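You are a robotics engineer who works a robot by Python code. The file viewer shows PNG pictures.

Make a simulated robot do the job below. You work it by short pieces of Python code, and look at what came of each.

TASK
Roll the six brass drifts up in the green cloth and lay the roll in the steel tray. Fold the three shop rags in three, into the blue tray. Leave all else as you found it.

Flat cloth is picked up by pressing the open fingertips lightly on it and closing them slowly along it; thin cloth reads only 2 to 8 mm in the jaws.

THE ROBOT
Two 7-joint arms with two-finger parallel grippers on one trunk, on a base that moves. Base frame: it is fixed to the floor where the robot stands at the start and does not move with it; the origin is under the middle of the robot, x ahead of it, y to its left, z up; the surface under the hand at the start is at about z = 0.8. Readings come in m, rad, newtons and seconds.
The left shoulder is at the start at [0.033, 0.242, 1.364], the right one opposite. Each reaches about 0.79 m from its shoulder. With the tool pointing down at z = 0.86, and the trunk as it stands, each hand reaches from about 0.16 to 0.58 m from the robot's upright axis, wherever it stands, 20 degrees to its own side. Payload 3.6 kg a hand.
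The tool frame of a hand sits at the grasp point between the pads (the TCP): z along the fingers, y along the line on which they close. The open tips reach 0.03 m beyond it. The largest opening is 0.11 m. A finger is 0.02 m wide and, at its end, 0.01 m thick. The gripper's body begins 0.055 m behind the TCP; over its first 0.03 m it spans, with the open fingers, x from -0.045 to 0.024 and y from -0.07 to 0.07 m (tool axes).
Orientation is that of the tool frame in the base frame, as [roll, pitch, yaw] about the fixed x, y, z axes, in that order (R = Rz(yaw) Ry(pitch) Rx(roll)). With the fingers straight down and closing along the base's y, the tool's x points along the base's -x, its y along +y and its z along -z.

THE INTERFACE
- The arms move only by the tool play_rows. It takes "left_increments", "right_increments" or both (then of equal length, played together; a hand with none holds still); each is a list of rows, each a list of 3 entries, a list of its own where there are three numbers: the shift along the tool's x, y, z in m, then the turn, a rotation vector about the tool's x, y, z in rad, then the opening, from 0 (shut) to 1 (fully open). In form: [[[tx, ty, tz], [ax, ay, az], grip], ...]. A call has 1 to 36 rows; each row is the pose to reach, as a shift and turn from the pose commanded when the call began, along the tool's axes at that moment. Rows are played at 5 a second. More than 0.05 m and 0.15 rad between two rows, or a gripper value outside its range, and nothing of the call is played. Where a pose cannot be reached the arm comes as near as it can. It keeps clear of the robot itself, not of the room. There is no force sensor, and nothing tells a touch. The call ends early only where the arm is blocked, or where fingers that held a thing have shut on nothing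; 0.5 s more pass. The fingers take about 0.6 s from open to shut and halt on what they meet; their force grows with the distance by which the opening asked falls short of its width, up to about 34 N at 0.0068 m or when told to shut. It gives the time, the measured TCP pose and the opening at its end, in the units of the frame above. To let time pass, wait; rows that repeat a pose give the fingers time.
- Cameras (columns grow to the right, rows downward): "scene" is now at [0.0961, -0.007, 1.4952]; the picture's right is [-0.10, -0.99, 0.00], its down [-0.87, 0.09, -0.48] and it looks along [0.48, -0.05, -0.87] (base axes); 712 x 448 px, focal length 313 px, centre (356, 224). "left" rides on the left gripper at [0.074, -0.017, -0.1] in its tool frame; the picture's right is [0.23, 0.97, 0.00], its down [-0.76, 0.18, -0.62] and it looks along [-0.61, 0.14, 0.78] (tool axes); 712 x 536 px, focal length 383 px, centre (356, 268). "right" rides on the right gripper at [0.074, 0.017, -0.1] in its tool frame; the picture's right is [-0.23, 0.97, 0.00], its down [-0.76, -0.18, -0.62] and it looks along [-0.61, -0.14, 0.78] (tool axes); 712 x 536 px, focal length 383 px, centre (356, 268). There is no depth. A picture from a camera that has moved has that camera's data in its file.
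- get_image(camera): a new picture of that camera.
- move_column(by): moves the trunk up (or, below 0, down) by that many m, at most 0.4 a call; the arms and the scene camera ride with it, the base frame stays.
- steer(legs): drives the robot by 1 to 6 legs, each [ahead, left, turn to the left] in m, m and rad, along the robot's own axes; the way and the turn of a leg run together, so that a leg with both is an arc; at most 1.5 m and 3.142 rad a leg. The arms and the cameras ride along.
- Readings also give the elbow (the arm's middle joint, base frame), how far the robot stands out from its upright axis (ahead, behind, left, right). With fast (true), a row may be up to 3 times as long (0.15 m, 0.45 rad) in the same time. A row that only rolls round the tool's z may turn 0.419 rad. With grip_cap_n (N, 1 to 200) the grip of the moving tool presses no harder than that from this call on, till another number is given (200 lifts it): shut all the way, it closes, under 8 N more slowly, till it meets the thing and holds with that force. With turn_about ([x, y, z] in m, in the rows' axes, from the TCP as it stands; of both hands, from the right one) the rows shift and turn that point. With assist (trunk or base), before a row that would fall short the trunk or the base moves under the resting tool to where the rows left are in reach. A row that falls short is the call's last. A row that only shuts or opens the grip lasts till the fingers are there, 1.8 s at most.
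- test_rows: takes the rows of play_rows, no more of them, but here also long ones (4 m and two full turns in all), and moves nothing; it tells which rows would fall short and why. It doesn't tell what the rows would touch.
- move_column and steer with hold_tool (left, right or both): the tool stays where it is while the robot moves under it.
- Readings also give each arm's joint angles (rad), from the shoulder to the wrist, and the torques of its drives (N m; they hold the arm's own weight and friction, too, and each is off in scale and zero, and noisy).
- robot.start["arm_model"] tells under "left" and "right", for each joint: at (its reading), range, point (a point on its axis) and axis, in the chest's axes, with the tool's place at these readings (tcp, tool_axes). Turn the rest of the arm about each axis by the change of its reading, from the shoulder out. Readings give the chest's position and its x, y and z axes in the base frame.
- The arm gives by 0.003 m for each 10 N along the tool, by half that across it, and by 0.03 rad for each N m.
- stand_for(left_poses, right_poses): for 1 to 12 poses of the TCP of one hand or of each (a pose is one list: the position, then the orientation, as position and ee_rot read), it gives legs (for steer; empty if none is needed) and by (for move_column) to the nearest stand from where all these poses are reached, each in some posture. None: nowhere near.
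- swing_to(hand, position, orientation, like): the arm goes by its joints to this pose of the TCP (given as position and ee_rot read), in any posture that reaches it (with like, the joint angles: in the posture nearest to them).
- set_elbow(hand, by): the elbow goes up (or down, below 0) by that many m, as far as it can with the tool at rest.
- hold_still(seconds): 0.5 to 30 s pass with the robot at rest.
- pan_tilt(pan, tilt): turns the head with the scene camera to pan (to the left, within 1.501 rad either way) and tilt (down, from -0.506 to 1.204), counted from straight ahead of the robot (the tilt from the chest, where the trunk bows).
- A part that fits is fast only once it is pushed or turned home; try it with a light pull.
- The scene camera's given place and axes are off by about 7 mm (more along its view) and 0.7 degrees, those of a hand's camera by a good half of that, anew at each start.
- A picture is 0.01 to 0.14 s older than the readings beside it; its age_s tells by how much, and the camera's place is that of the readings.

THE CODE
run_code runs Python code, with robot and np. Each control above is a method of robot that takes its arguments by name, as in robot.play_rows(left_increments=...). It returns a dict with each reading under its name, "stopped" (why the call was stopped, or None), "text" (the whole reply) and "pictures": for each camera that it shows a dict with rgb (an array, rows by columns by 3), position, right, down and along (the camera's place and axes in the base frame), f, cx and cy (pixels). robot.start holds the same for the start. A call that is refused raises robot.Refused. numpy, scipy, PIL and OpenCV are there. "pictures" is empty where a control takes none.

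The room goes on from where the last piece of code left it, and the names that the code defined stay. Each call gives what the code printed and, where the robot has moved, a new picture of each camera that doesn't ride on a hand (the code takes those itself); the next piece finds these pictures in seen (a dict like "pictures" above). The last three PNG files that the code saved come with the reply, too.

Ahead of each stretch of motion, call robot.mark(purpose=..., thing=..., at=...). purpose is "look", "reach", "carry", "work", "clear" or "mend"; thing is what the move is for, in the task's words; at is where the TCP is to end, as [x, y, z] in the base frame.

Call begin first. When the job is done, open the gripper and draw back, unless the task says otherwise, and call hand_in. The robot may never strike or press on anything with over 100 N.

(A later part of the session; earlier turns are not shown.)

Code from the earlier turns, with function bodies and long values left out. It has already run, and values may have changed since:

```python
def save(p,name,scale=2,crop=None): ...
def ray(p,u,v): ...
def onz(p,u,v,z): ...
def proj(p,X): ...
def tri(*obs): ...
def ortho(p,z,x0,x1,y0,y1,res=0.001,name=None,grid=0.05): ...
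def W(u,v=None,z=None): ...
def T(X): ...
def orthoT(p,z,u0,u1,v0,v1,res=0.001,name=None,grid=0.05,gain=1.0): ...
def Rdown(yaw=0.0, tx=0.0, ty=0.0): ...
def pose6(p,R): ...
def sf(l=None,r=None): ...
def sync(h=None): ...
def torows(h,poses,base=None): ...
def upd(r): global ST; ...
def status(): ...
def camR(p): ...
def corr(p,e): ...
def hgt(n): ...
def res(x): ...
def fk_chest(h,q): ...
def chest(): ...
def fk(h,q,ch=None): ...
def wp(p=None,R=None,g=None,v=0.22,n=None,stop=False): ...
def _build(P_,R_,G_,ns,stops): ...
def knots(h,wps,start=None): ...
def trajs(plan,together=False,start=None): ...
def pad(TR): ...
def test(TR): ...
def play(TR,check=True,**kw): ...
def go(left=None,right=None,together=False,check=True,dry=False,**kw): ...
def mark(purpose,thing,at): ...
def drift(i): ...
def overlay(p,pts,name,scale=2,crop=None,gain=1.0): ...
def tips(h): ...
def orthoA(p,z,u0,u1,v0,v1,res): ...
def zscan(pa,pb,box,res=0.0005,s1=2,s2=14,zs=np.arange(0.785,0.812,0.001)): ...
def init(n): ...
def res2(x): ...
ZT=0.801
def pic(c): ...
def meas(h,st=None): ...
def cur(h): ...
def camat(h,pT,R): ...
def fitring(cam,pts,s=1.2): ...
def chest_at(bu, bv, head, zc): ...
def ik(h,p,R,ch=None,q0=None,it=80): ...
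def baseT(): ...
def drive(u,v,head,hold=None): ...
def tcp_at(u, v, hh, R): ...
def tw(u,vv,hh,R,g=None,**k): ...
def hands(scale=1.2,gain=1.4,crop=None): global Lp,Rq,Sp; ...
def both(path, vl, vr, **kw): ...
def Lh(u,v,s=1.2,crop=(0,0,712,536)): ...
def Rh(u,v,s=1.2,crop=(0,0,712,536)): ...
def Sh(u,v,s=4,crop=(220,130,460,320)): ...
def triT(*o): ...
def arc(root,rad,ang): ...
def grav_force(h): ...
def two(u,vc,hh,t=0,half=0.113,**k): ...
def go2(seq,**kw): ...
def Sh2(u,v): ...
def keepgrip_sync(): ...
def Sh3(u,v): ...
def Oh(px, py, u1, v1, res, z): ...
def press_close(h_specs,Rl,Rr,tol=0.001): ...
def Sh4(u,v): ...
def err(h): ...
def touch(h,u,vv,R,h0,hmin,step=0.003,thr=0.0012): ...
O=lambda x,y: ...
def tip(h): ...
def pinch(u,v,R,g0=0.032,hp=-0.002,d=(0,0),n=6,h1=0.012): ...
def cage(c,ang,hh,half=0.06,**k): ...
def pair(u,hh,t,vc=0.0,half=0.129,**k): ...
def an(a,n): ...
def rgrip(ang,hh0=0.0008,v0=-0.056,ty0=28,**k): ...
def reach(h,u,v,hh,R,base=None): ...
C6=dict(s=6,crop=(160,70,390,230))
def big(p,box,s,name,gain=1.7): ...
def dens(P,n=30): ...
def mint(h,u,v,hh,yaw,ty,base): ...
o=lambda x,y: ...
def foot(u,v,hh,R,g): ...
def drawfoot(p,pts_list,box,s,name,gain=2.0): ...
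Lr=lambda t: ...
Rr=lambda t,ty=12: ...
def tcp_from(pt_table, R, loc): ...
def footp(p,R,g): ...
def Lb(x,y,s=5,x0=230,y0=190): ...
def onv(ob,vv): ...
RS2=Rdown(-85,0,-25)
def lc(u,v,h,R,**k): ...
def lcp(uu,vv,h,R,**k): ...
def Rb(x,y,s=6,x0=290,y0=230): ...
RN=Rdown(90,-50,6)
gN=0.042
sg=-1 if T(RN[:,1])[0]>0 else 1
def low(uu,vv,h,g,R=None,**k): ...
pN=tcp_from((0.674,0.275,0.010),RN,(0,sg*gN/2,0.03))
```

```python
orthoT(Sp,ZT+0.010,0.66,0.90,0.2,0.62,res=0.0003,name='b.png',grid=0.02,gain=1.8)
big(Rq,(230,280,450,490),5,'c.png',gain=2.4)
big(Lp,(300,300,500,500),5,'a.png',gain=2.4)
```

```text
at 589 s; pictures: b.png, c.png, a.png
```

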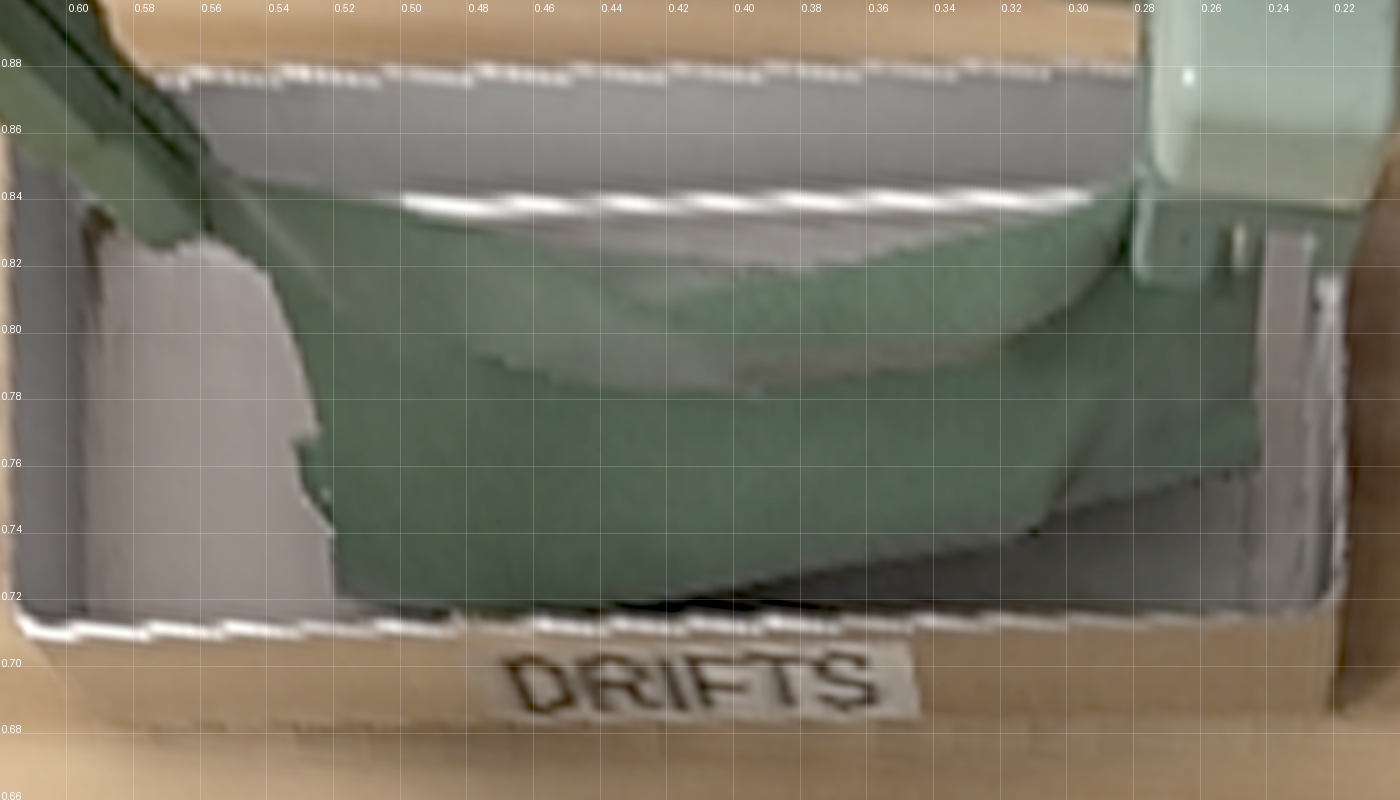

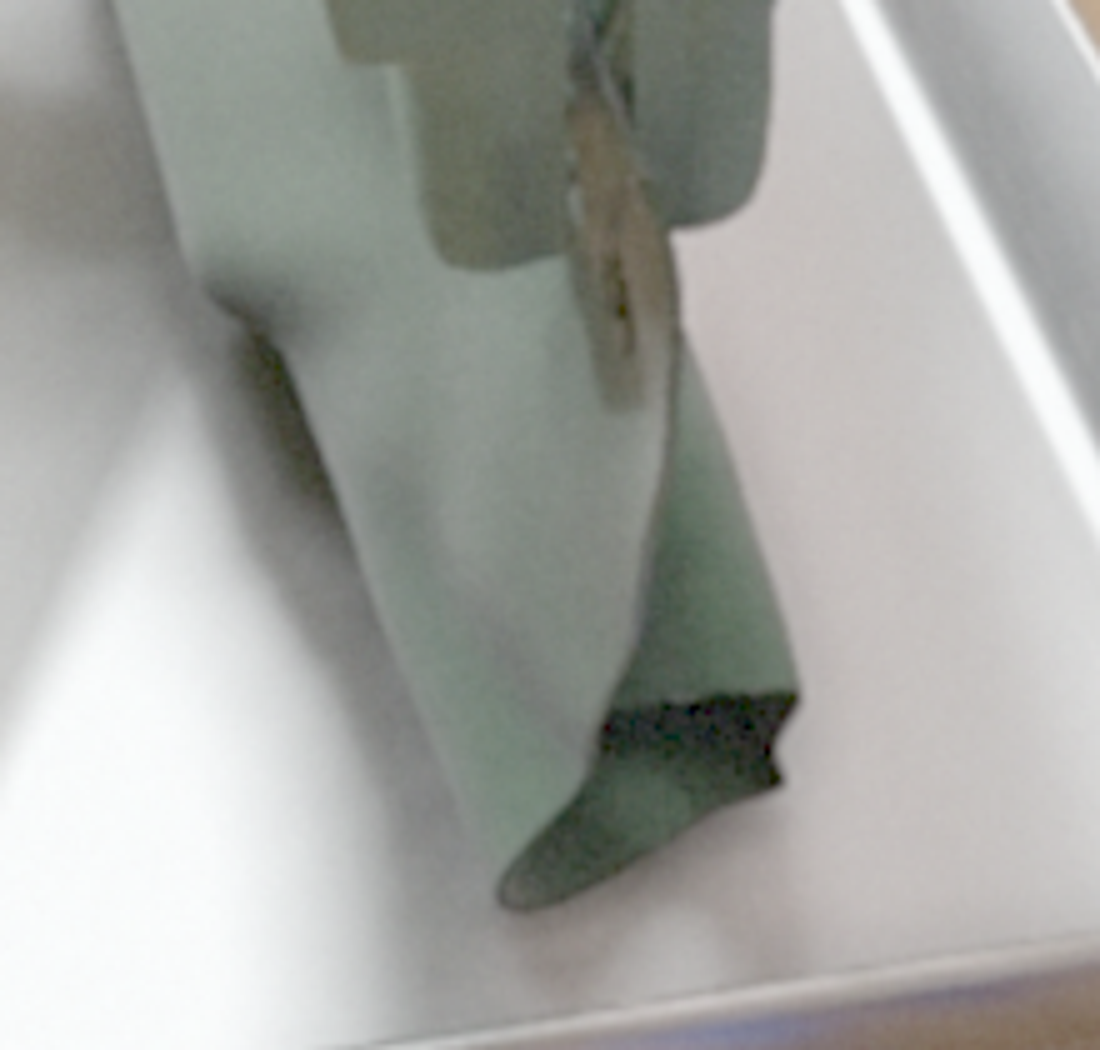

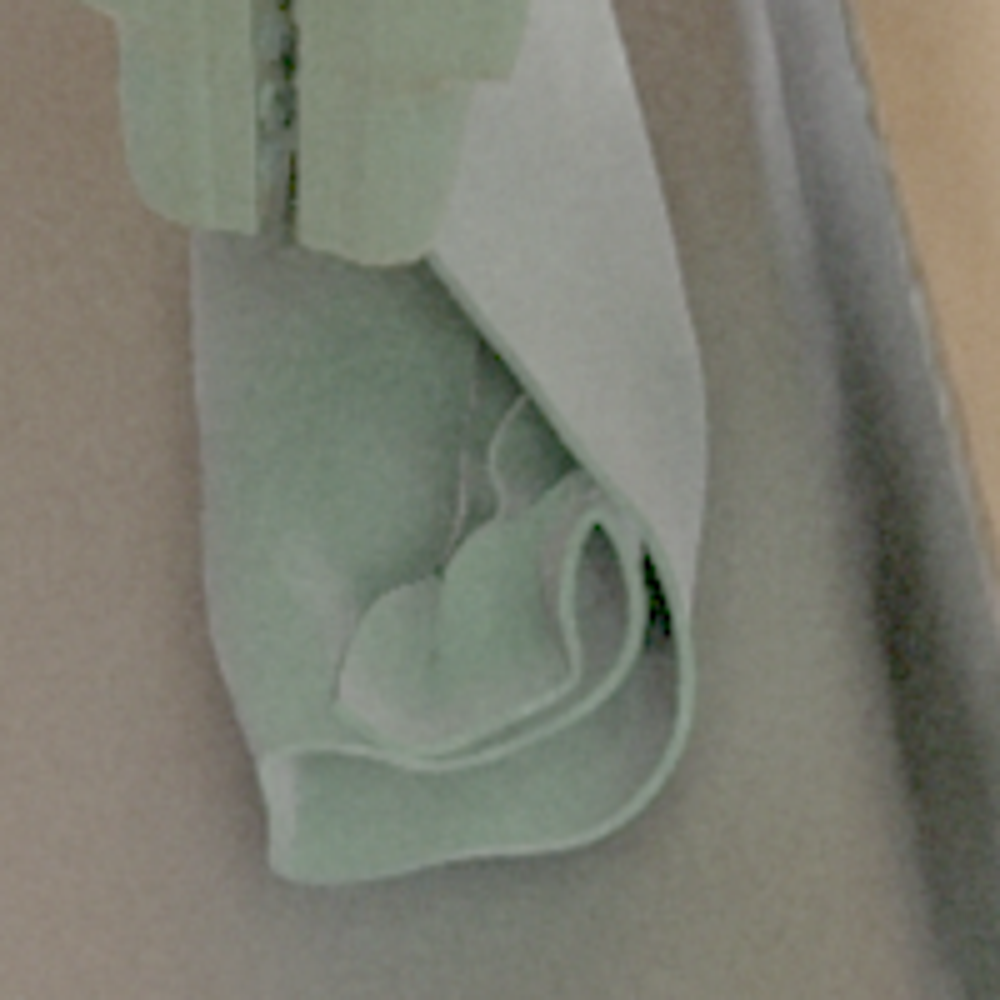

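```python
mark('work','green cloth',[0.797,0.262,0.845])
RE=Rdown(-108,-8,-20); RF=Rdown(90,-15,12)
print(ik('left',W(tcp_from((0.79,0.517,0.012),RE,(-0.006,0,0.026))),RE,chest_at(*baseT(),1.213))[:2],reach('right',0.801,0.266,0.014,RF)[:2])
go2([(lcp(0.778,0.516,0.081,Rdown(-100,-5,-21),v=0.04),tw(0.783,0.266,0.067,Rdown(90,-15,11),v=0.04)),
     (lcp(0.795,0.517,0.053,RE,v=0.04),tw(0.798,0.266,0.046,RF,v=0.04)),
     (lcp(0.797,0.517,0.031,RE,v=0.03),tw(0.802,0.266,0.029,RF,v=0.03)),
     (lcp(0.791,0.517,0.014,RE,v=0.03,stop=True),tw(0.801,0.266,0.014,RF,v=0.03,stop=True))])
status()
hands()
overlay(Sp,[],'b.png',6,crop=(160,70,390,230),gain=1.8)
```

```text
(array([ 1.05896042,  0.25167864, -0.33568156,  0.63659006,  1.28158682,
       -1.68124514, -1.4419405 ]), np.float64(3.439438895858165e-05)) (array([ 1.27231246, -0.0829099 , -1.23629427,  0.53877538,  1.42276446,
       -1.24158804, -0.67534345]), np.float64(0.00023216428032674043))
left T [0.7896 0.5316 0.8388] open 0.0016 err [-0.1  0.3  0.3] ang 0.003 q [1.051, 0.271, -0.372, 0.674, 1.319, -1.689, -1.414]
right T [0.7935 0.2602 0.8472] open 0.0027 err [0.1 0.4 0.9] ang 0.004 q [1.262, -0.047, -1.232, 0.588, 1.421, -1.251, -0.661]
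base T [0.148 0.275] head -0.4 chest [0.195 0.278 1.214] t 593.1
at 593 s; pictures: scene, h.png, b.png
```

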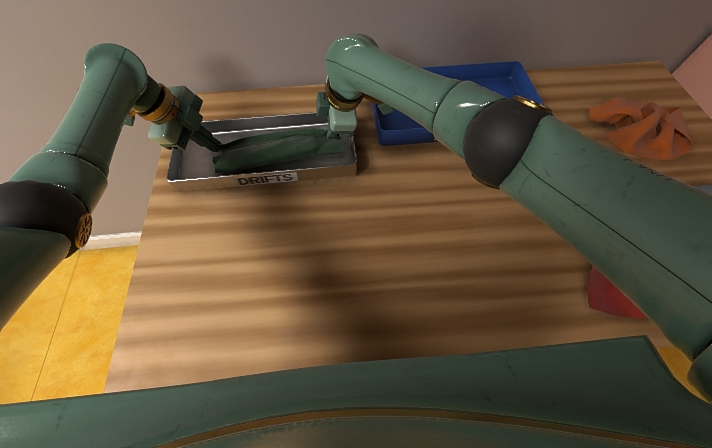

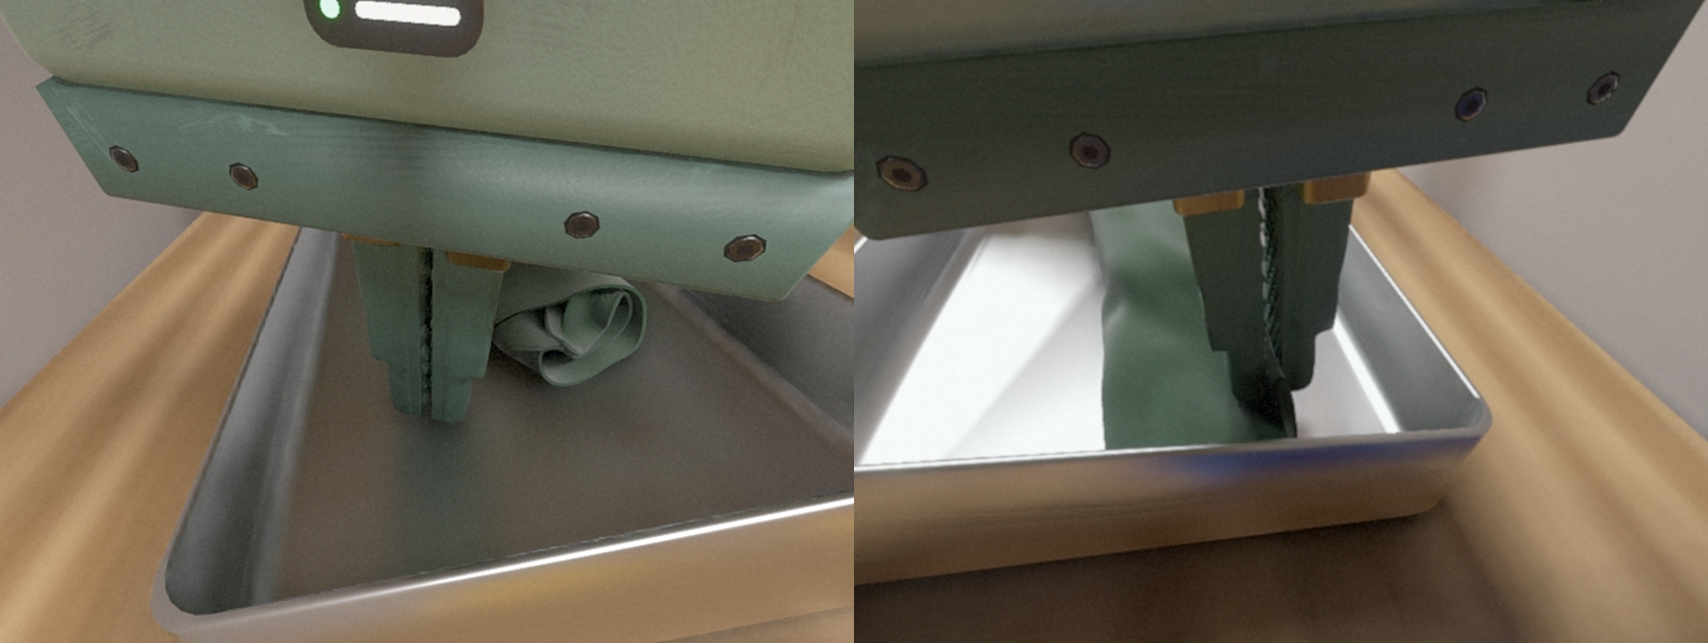

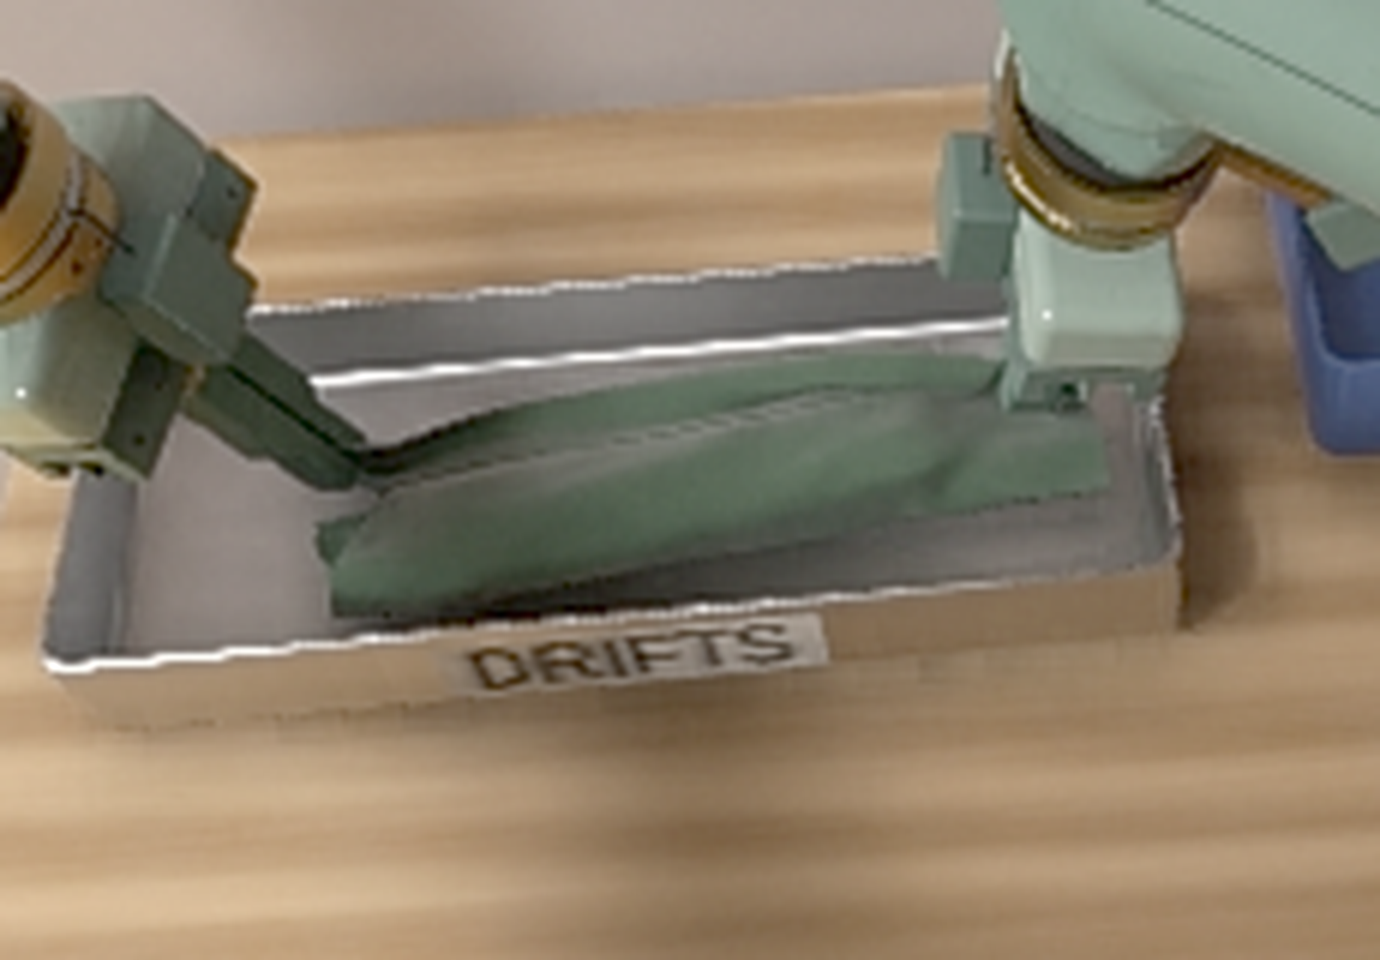

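```python
mark('reach','green cloth',[0.80,0.258,0.885])
go(right=[tw(0.804,0.266,0.014,RF,g=0.016,n=3,stop=True),tw(0.803,0.262,0.04,RF,g=0.018,v=0.07),tw(0.803,0.258,0.056,RF,g=0.03,v=0.07,stop=True)])
hands()
overlay(Sp,[],'b.png',6,crop=(160,70,390,230),gain=1.8)
big(Rq,(170,170,450,440),5,'c.png',gain=2.2)
```

```text
at 595 s; pictures: scene, h.png, b.png, c.png
```

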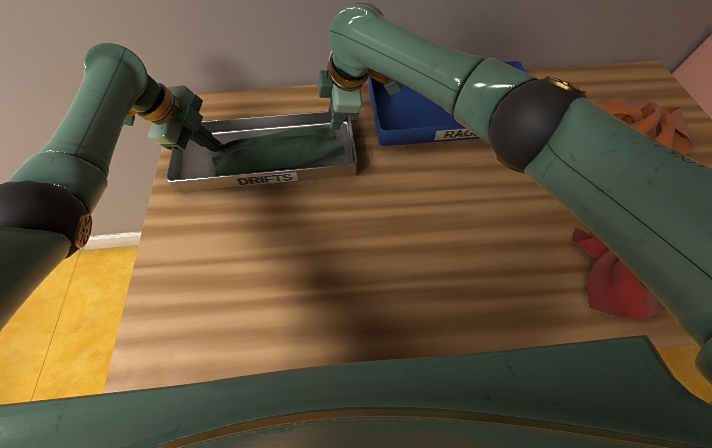

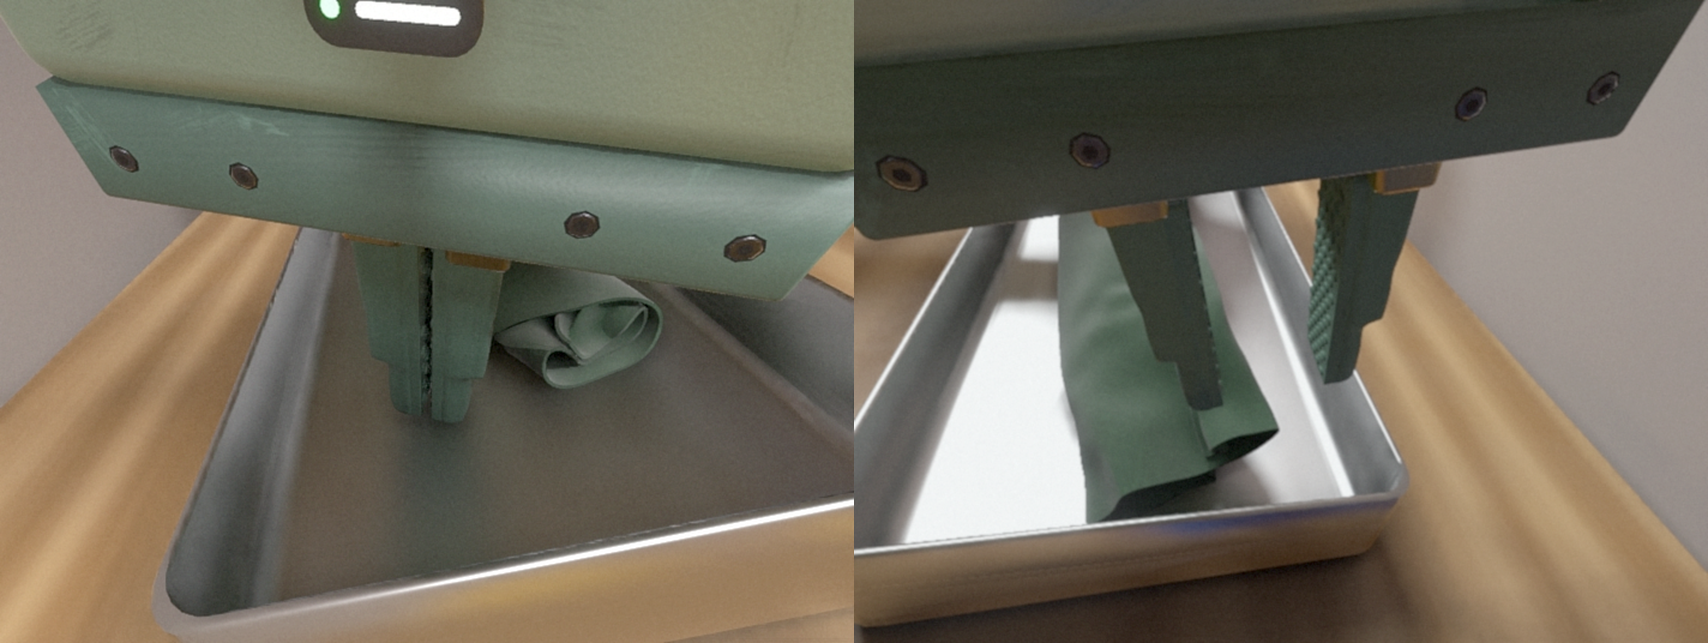

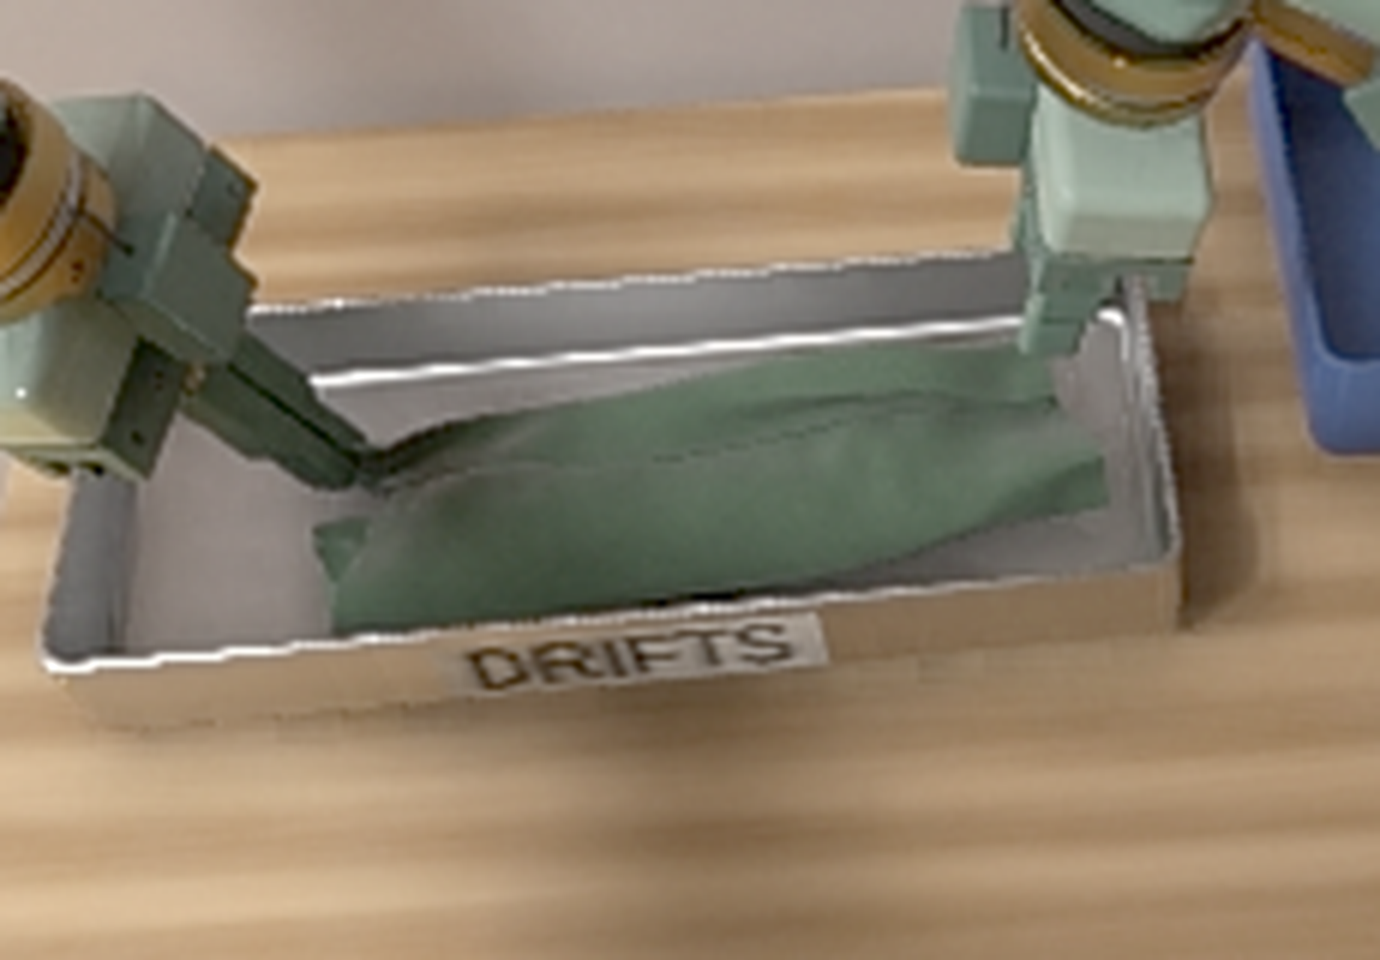

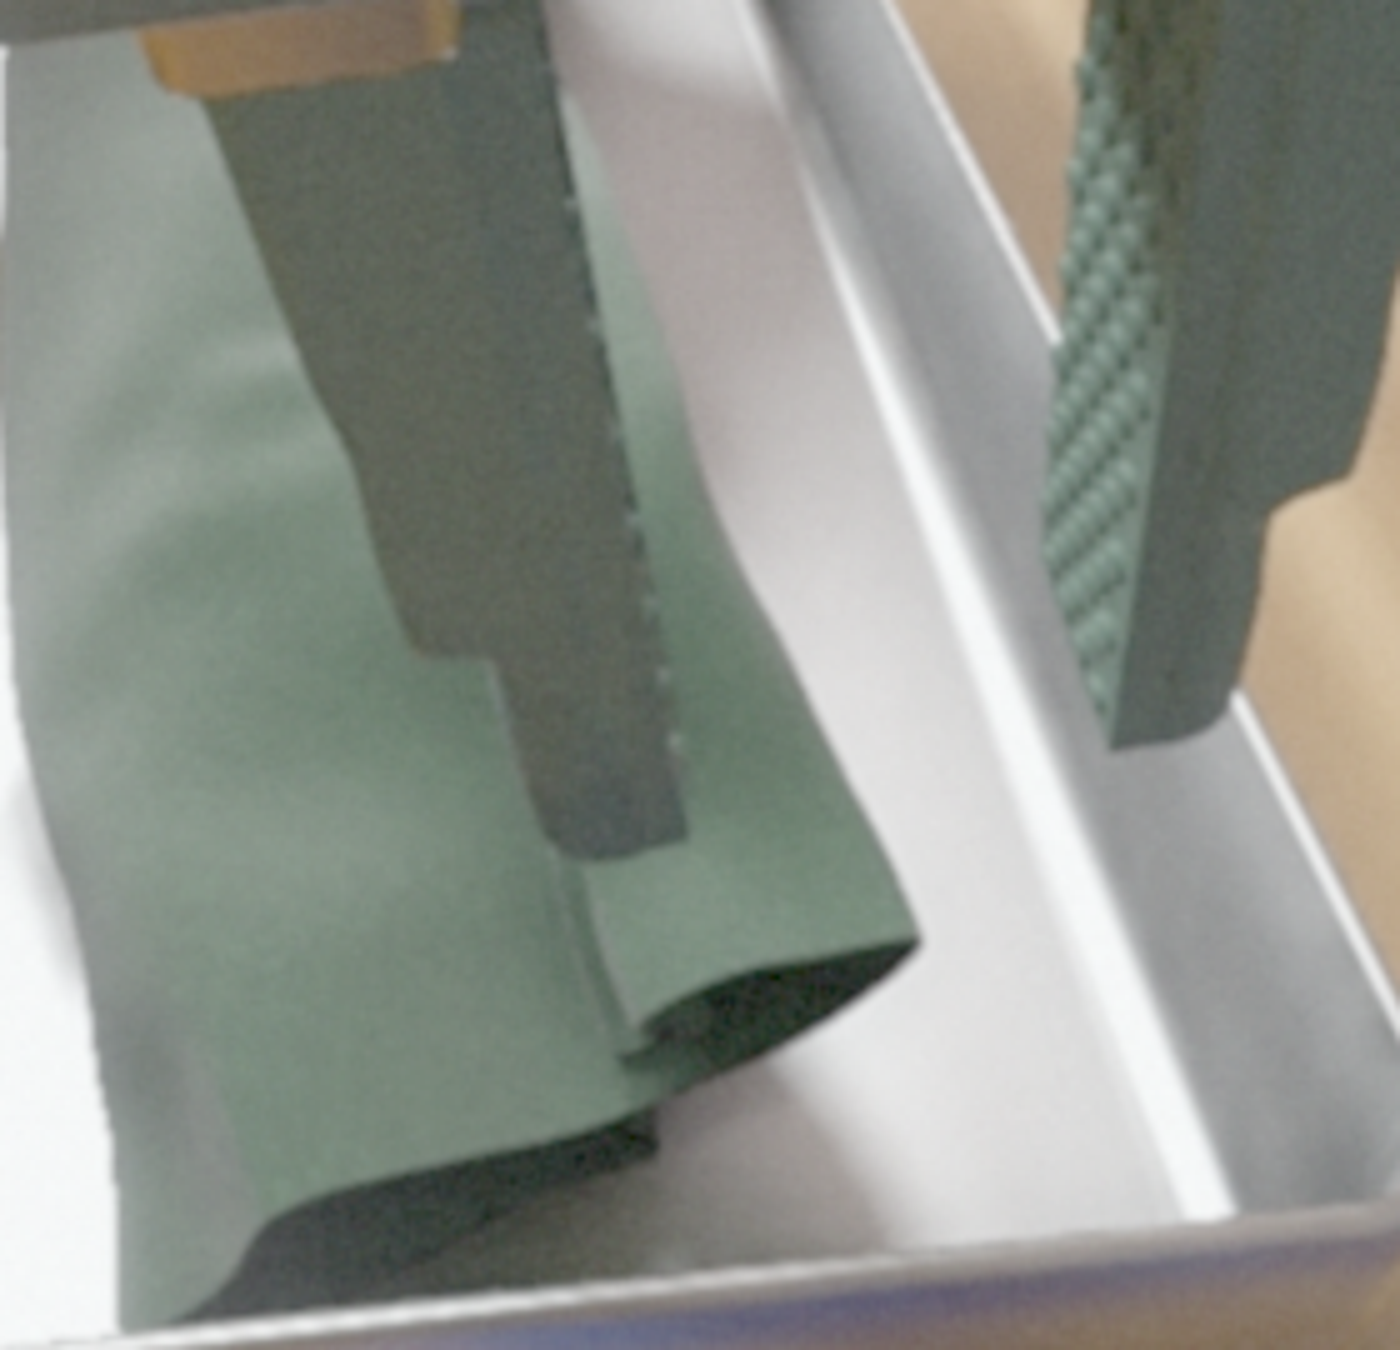

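```python
def Rb(x,y,s=5,x0=170,y0=170): return (Rq,712-(x0+x/s),536-(y0+y/s))
print('hem corner',triT(Rb(622,1060),Sh(1058,405,**C6)))
print('fold end',triT(Rb(920,940),Sh(1048,345,**C6)))
print('inner far',triT(Rb(655,1150),Sh(1100,460,**C6)))
Rq0=Rq
RF=Rdown(94,-14,14)
print(reach('right',0.79,0.325,0.03,RF)[:2])
go(right=[tw(0.783,0.305,0.062,RF,g=0.03,v=0.08,stop=True)])
hands()
big(Rq,(200,170,480,440),5,'c.png',gain=2.2)
overlay(Sp,[],'b.png',6,crop=(160,70,390,230),gain=1.8)
```

```text
hem corner (array([0.7893, 0.2563, 0.0176]), [1.1, 0.2])
fold end (array([0.8135, 0.2587, 0.0265]), [4.6, 1.0])
inner far (array([0.7872, 0.2484, 0.0009]), [22.0, 3.6])
(array([ 1.32788373, -0.2673982 , -1.23773865,  0.32401471,  1.47261348,
       -1.21162912, -0.79067248]), np.float64(0.00020416695594842934))
at 596 s; pictures: scene, h.png, c.png, b.png
```

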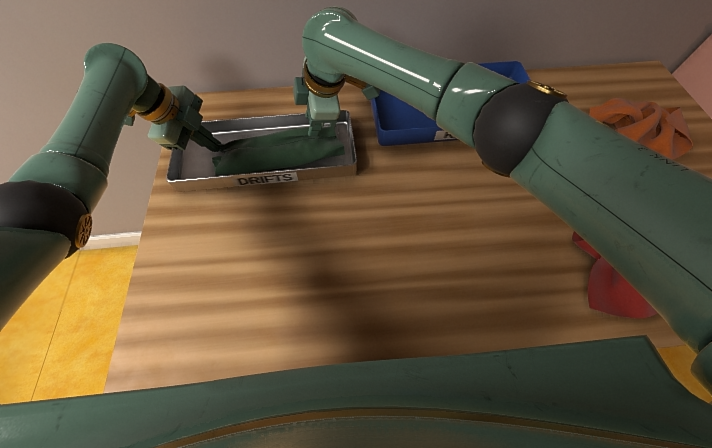

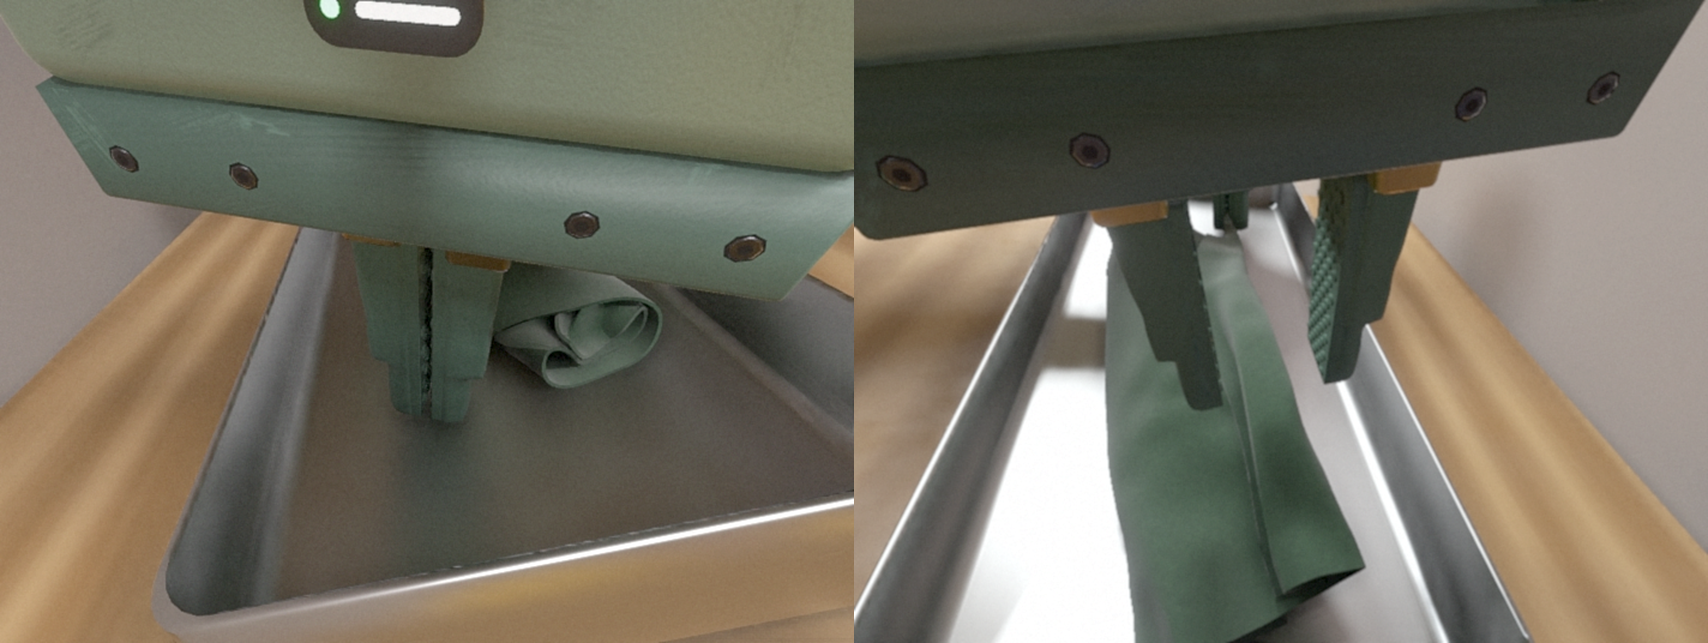

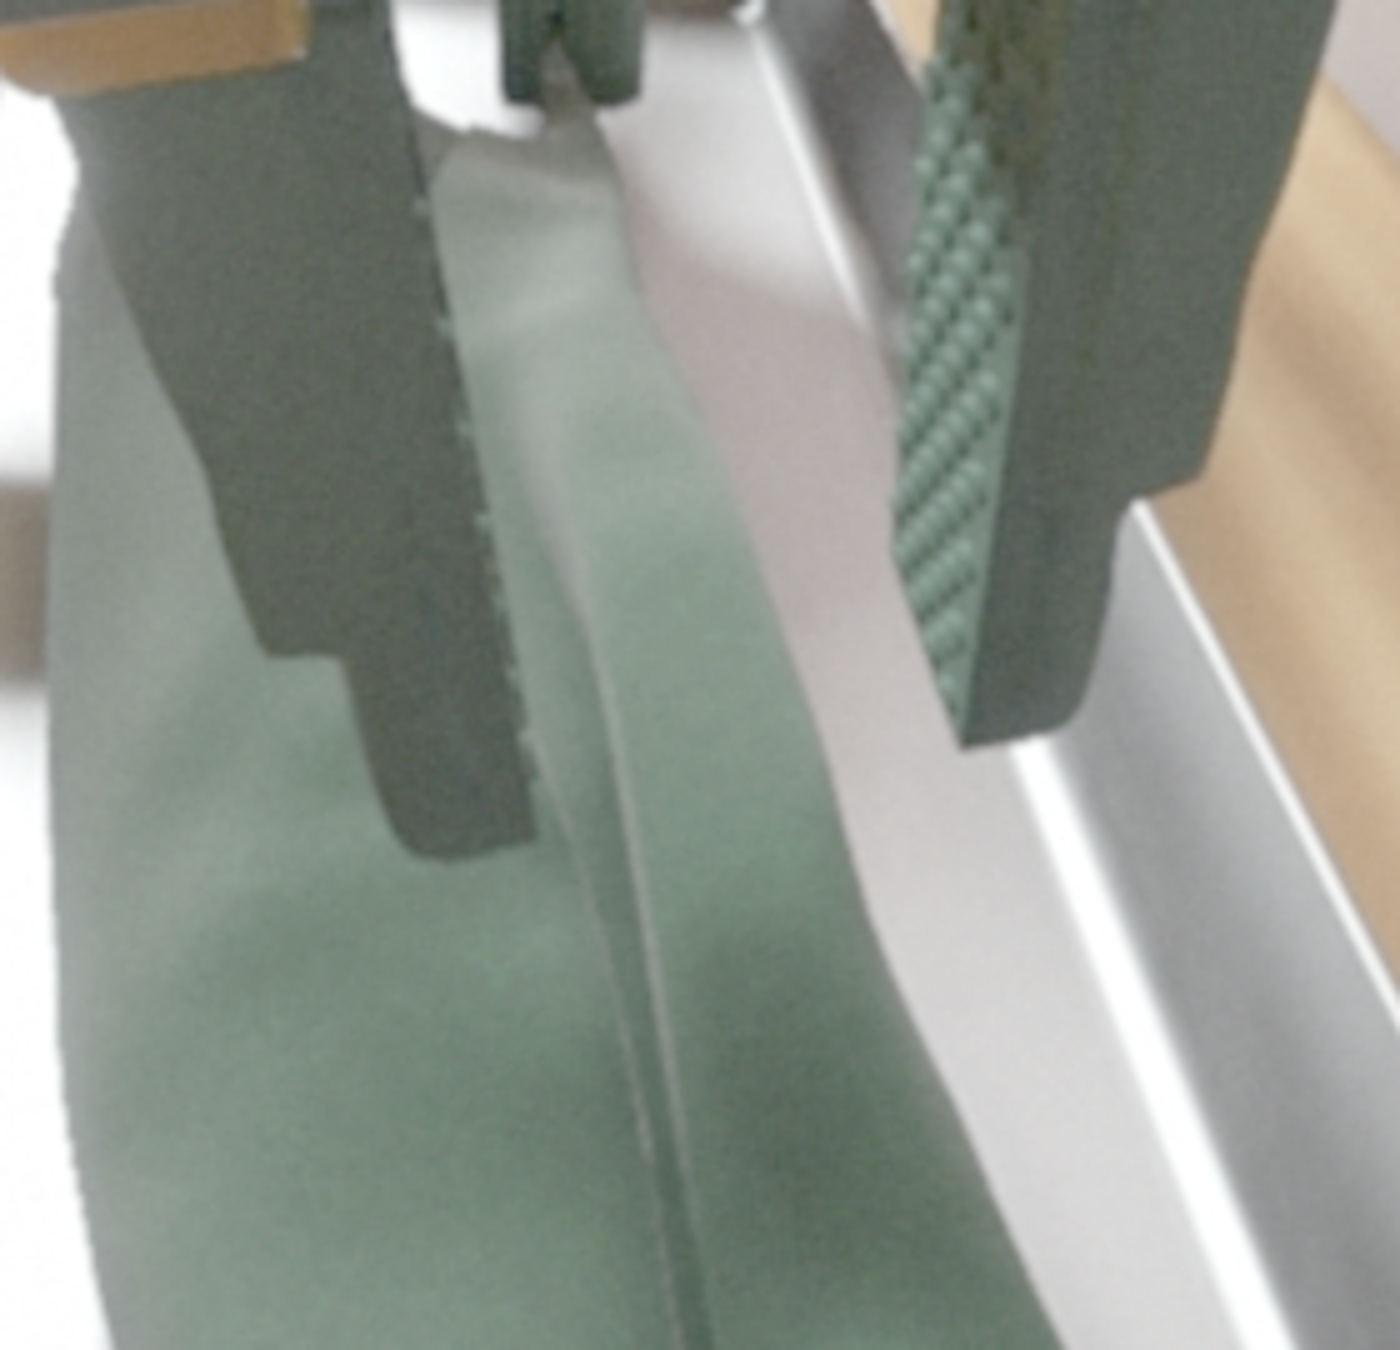

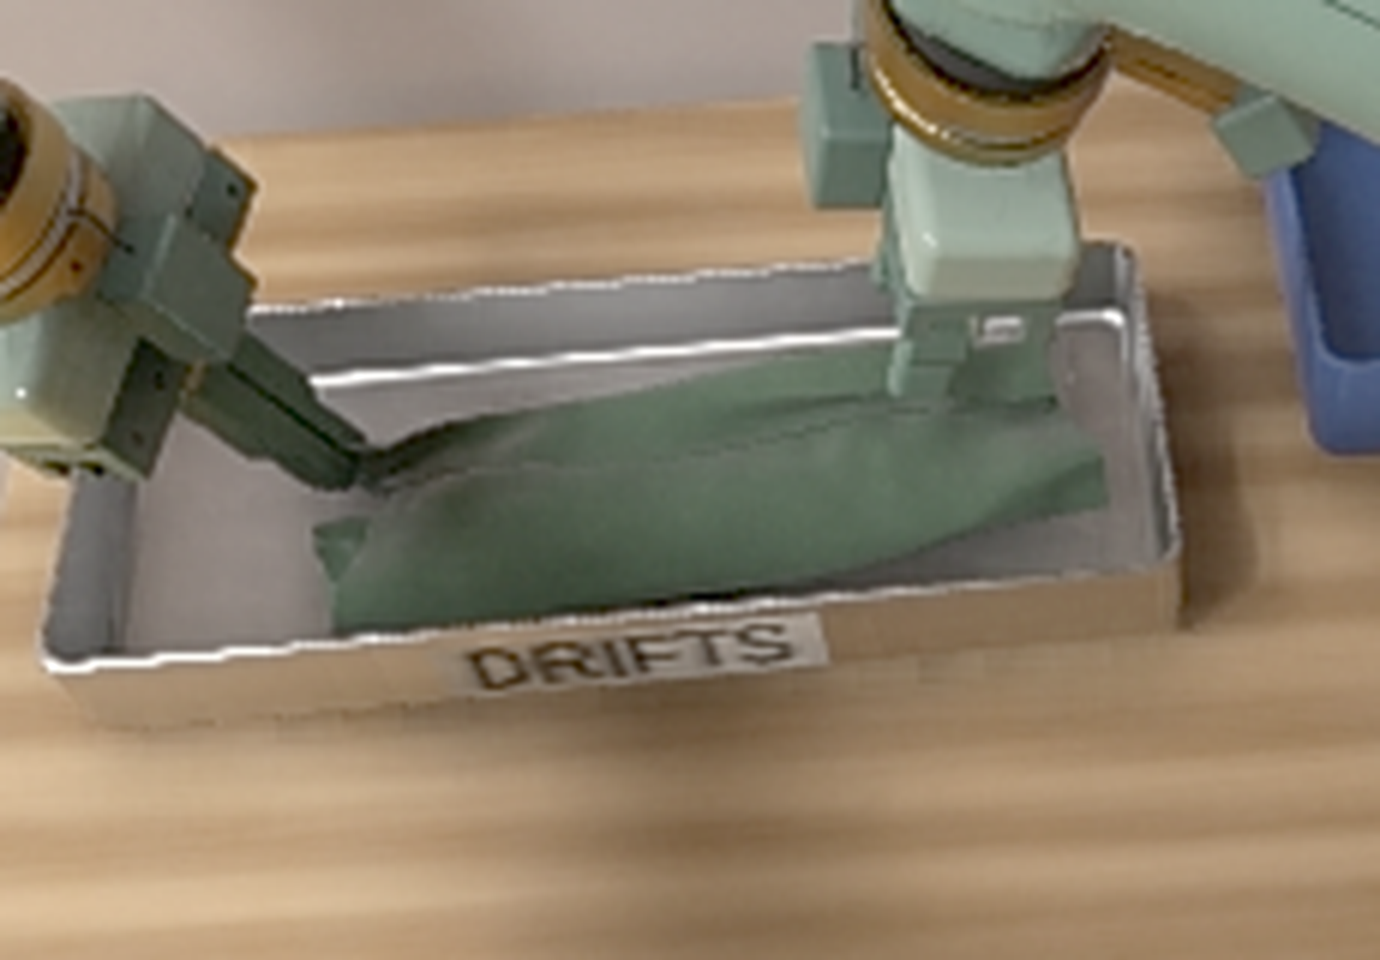

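```python
def Rb(x,y,s=5,x0=200,y0=170): return (Rq,712-(x0+x/s),536-(y0+y/s))
def match(name,rc_pts,sc_pts):
    sc=dens(sc_pts)
    for q in rc_pts:
        r=min((triT(Sh(x,y,**C6),Rb(*q)) for x,y in sc),key=lambda r:sum(r[1])); print(name,q,r[0],np.round(r[1],1))
match('edge',[(680,1340),(650,1150),(610,950),(560,820)],[(1055,405),(985,407),(920,412),(850,422),(760,442),(660,459),(520,465)])
match('crease',[(710,1340),(672,1100),(635,850),(595,650),(550,520)],[(1055,400),(985,398),(920,394),(860,398),(800,403),(720,416),(680,425)])
match('fold',[(1060,1340),(960,1110),(865,900),(800,670),(730,480),(640,290)],[(1048,345),(960,346),(880,343),(790,352),(700,380),(600,400),(470,418),(380,455)])
match('near',[(110,1340),(70,1150),(50,850),(50,560)],[(1105,505),(1000,520),(900,562),(800,585),(700,600),(500,625)])
```

```text
edge (680, 1340) [0.7843 0.2767 0.0239] [0. 0.]
edge (650, 1150) [0.7834 0.2926 0.0252] [0.  0.1]
edge (610, 950) [0.7813 0.3118 0.0272] [0.  0.2]
edge (560, 820) [0.7771 0.3246 0.0303] [0.  0.2]
crease (710, 1340) [0.7862 0.2755 0.0259] [0. 0.]
crease (672, 1100) [0.7845 0.2936 0.0307] [0.  0.3]
crease (635, 850) [0.7828 0.3166 0.0351] [0.  0.1]
crease (595, 650) [0.7807 0.3409 0.0374] [0.  0.1]
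crease (550, 520) [0.777  0.3586 0.0397] [0. 0.]
fold (1060, 1340) [0.8156 0.2757 0.0233] [0.  0.2]
fold (960, 1110) [0.8089 0.292  0.0312] [0.  0.1]
fold (865, 900) [0.8006 0.3055 0.0417] [0.  0.2]
fold (800, 670) [0.7981 0.3302 0.0456] [0.  0.1]
fold (730, 480) [0.7973 0.3666 0.0408] [0. 0.]
fold (640, 290) [0.7934 0.418  0.0337] [0. 0.]
near (110, 1340) [0.7415 0.2874 0.0082] [0.1 0.4]
near (70, 1150) [0.7359 0.3069 0.0054] [0.  0.1]
near (50, 850) [0.7288 0.345  0.0022] [0.  0.1]
near (50, 560) [0.7226 0.3904 0.0038] [0.  0.1]
at 596 s; pictures: none, as the robot has not moved
```

```python
RF=Rdown(94,-15,14)
sg=-1 if T(RF[:,1])[0]>0 else 1
mark('work','green cloth',[0.805,0.318,0.86])
go(right=[low(0.768,0.322,0.042,0.028,RF,v=0.08),low(0.768,0.323,0.0293,0.028,RF,n=3,stop=True),low(0.789,0.323,0.0315,0.004,RF,n=6),low(0.791,0.323,0.032,0.0,RF,n=2,stop=True),low(0.801,0.322,0.044,0.0,Rdown(94,-18,14),v=0.04,stop=True)])
status()
hands()
overlay(Sp,[],'b.png',6,crop=(160,70,390,230),gain=1.8)
```

```text
left T [0.7897 0.5316 0.8389] open 0.0016 err [-0.1  0.4  0.4] ang 0.003 q [1.051, 0.271, -0.372, 0.677, 1.319, -1.691, -1.41]
right T [0.7926 0.315  0.8739] open 0.0023 err [0.6 0.2 0.2] ang 0.002 q [1.304, -0.145, -1.255, 0.565, 1.393, -1.218, -0.667]
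base T [0.148 0.275] head -0.4 chest [0.196 0.278 1.213] t 601.0
at 601 s; pictures: scene, h.png, b.png
```

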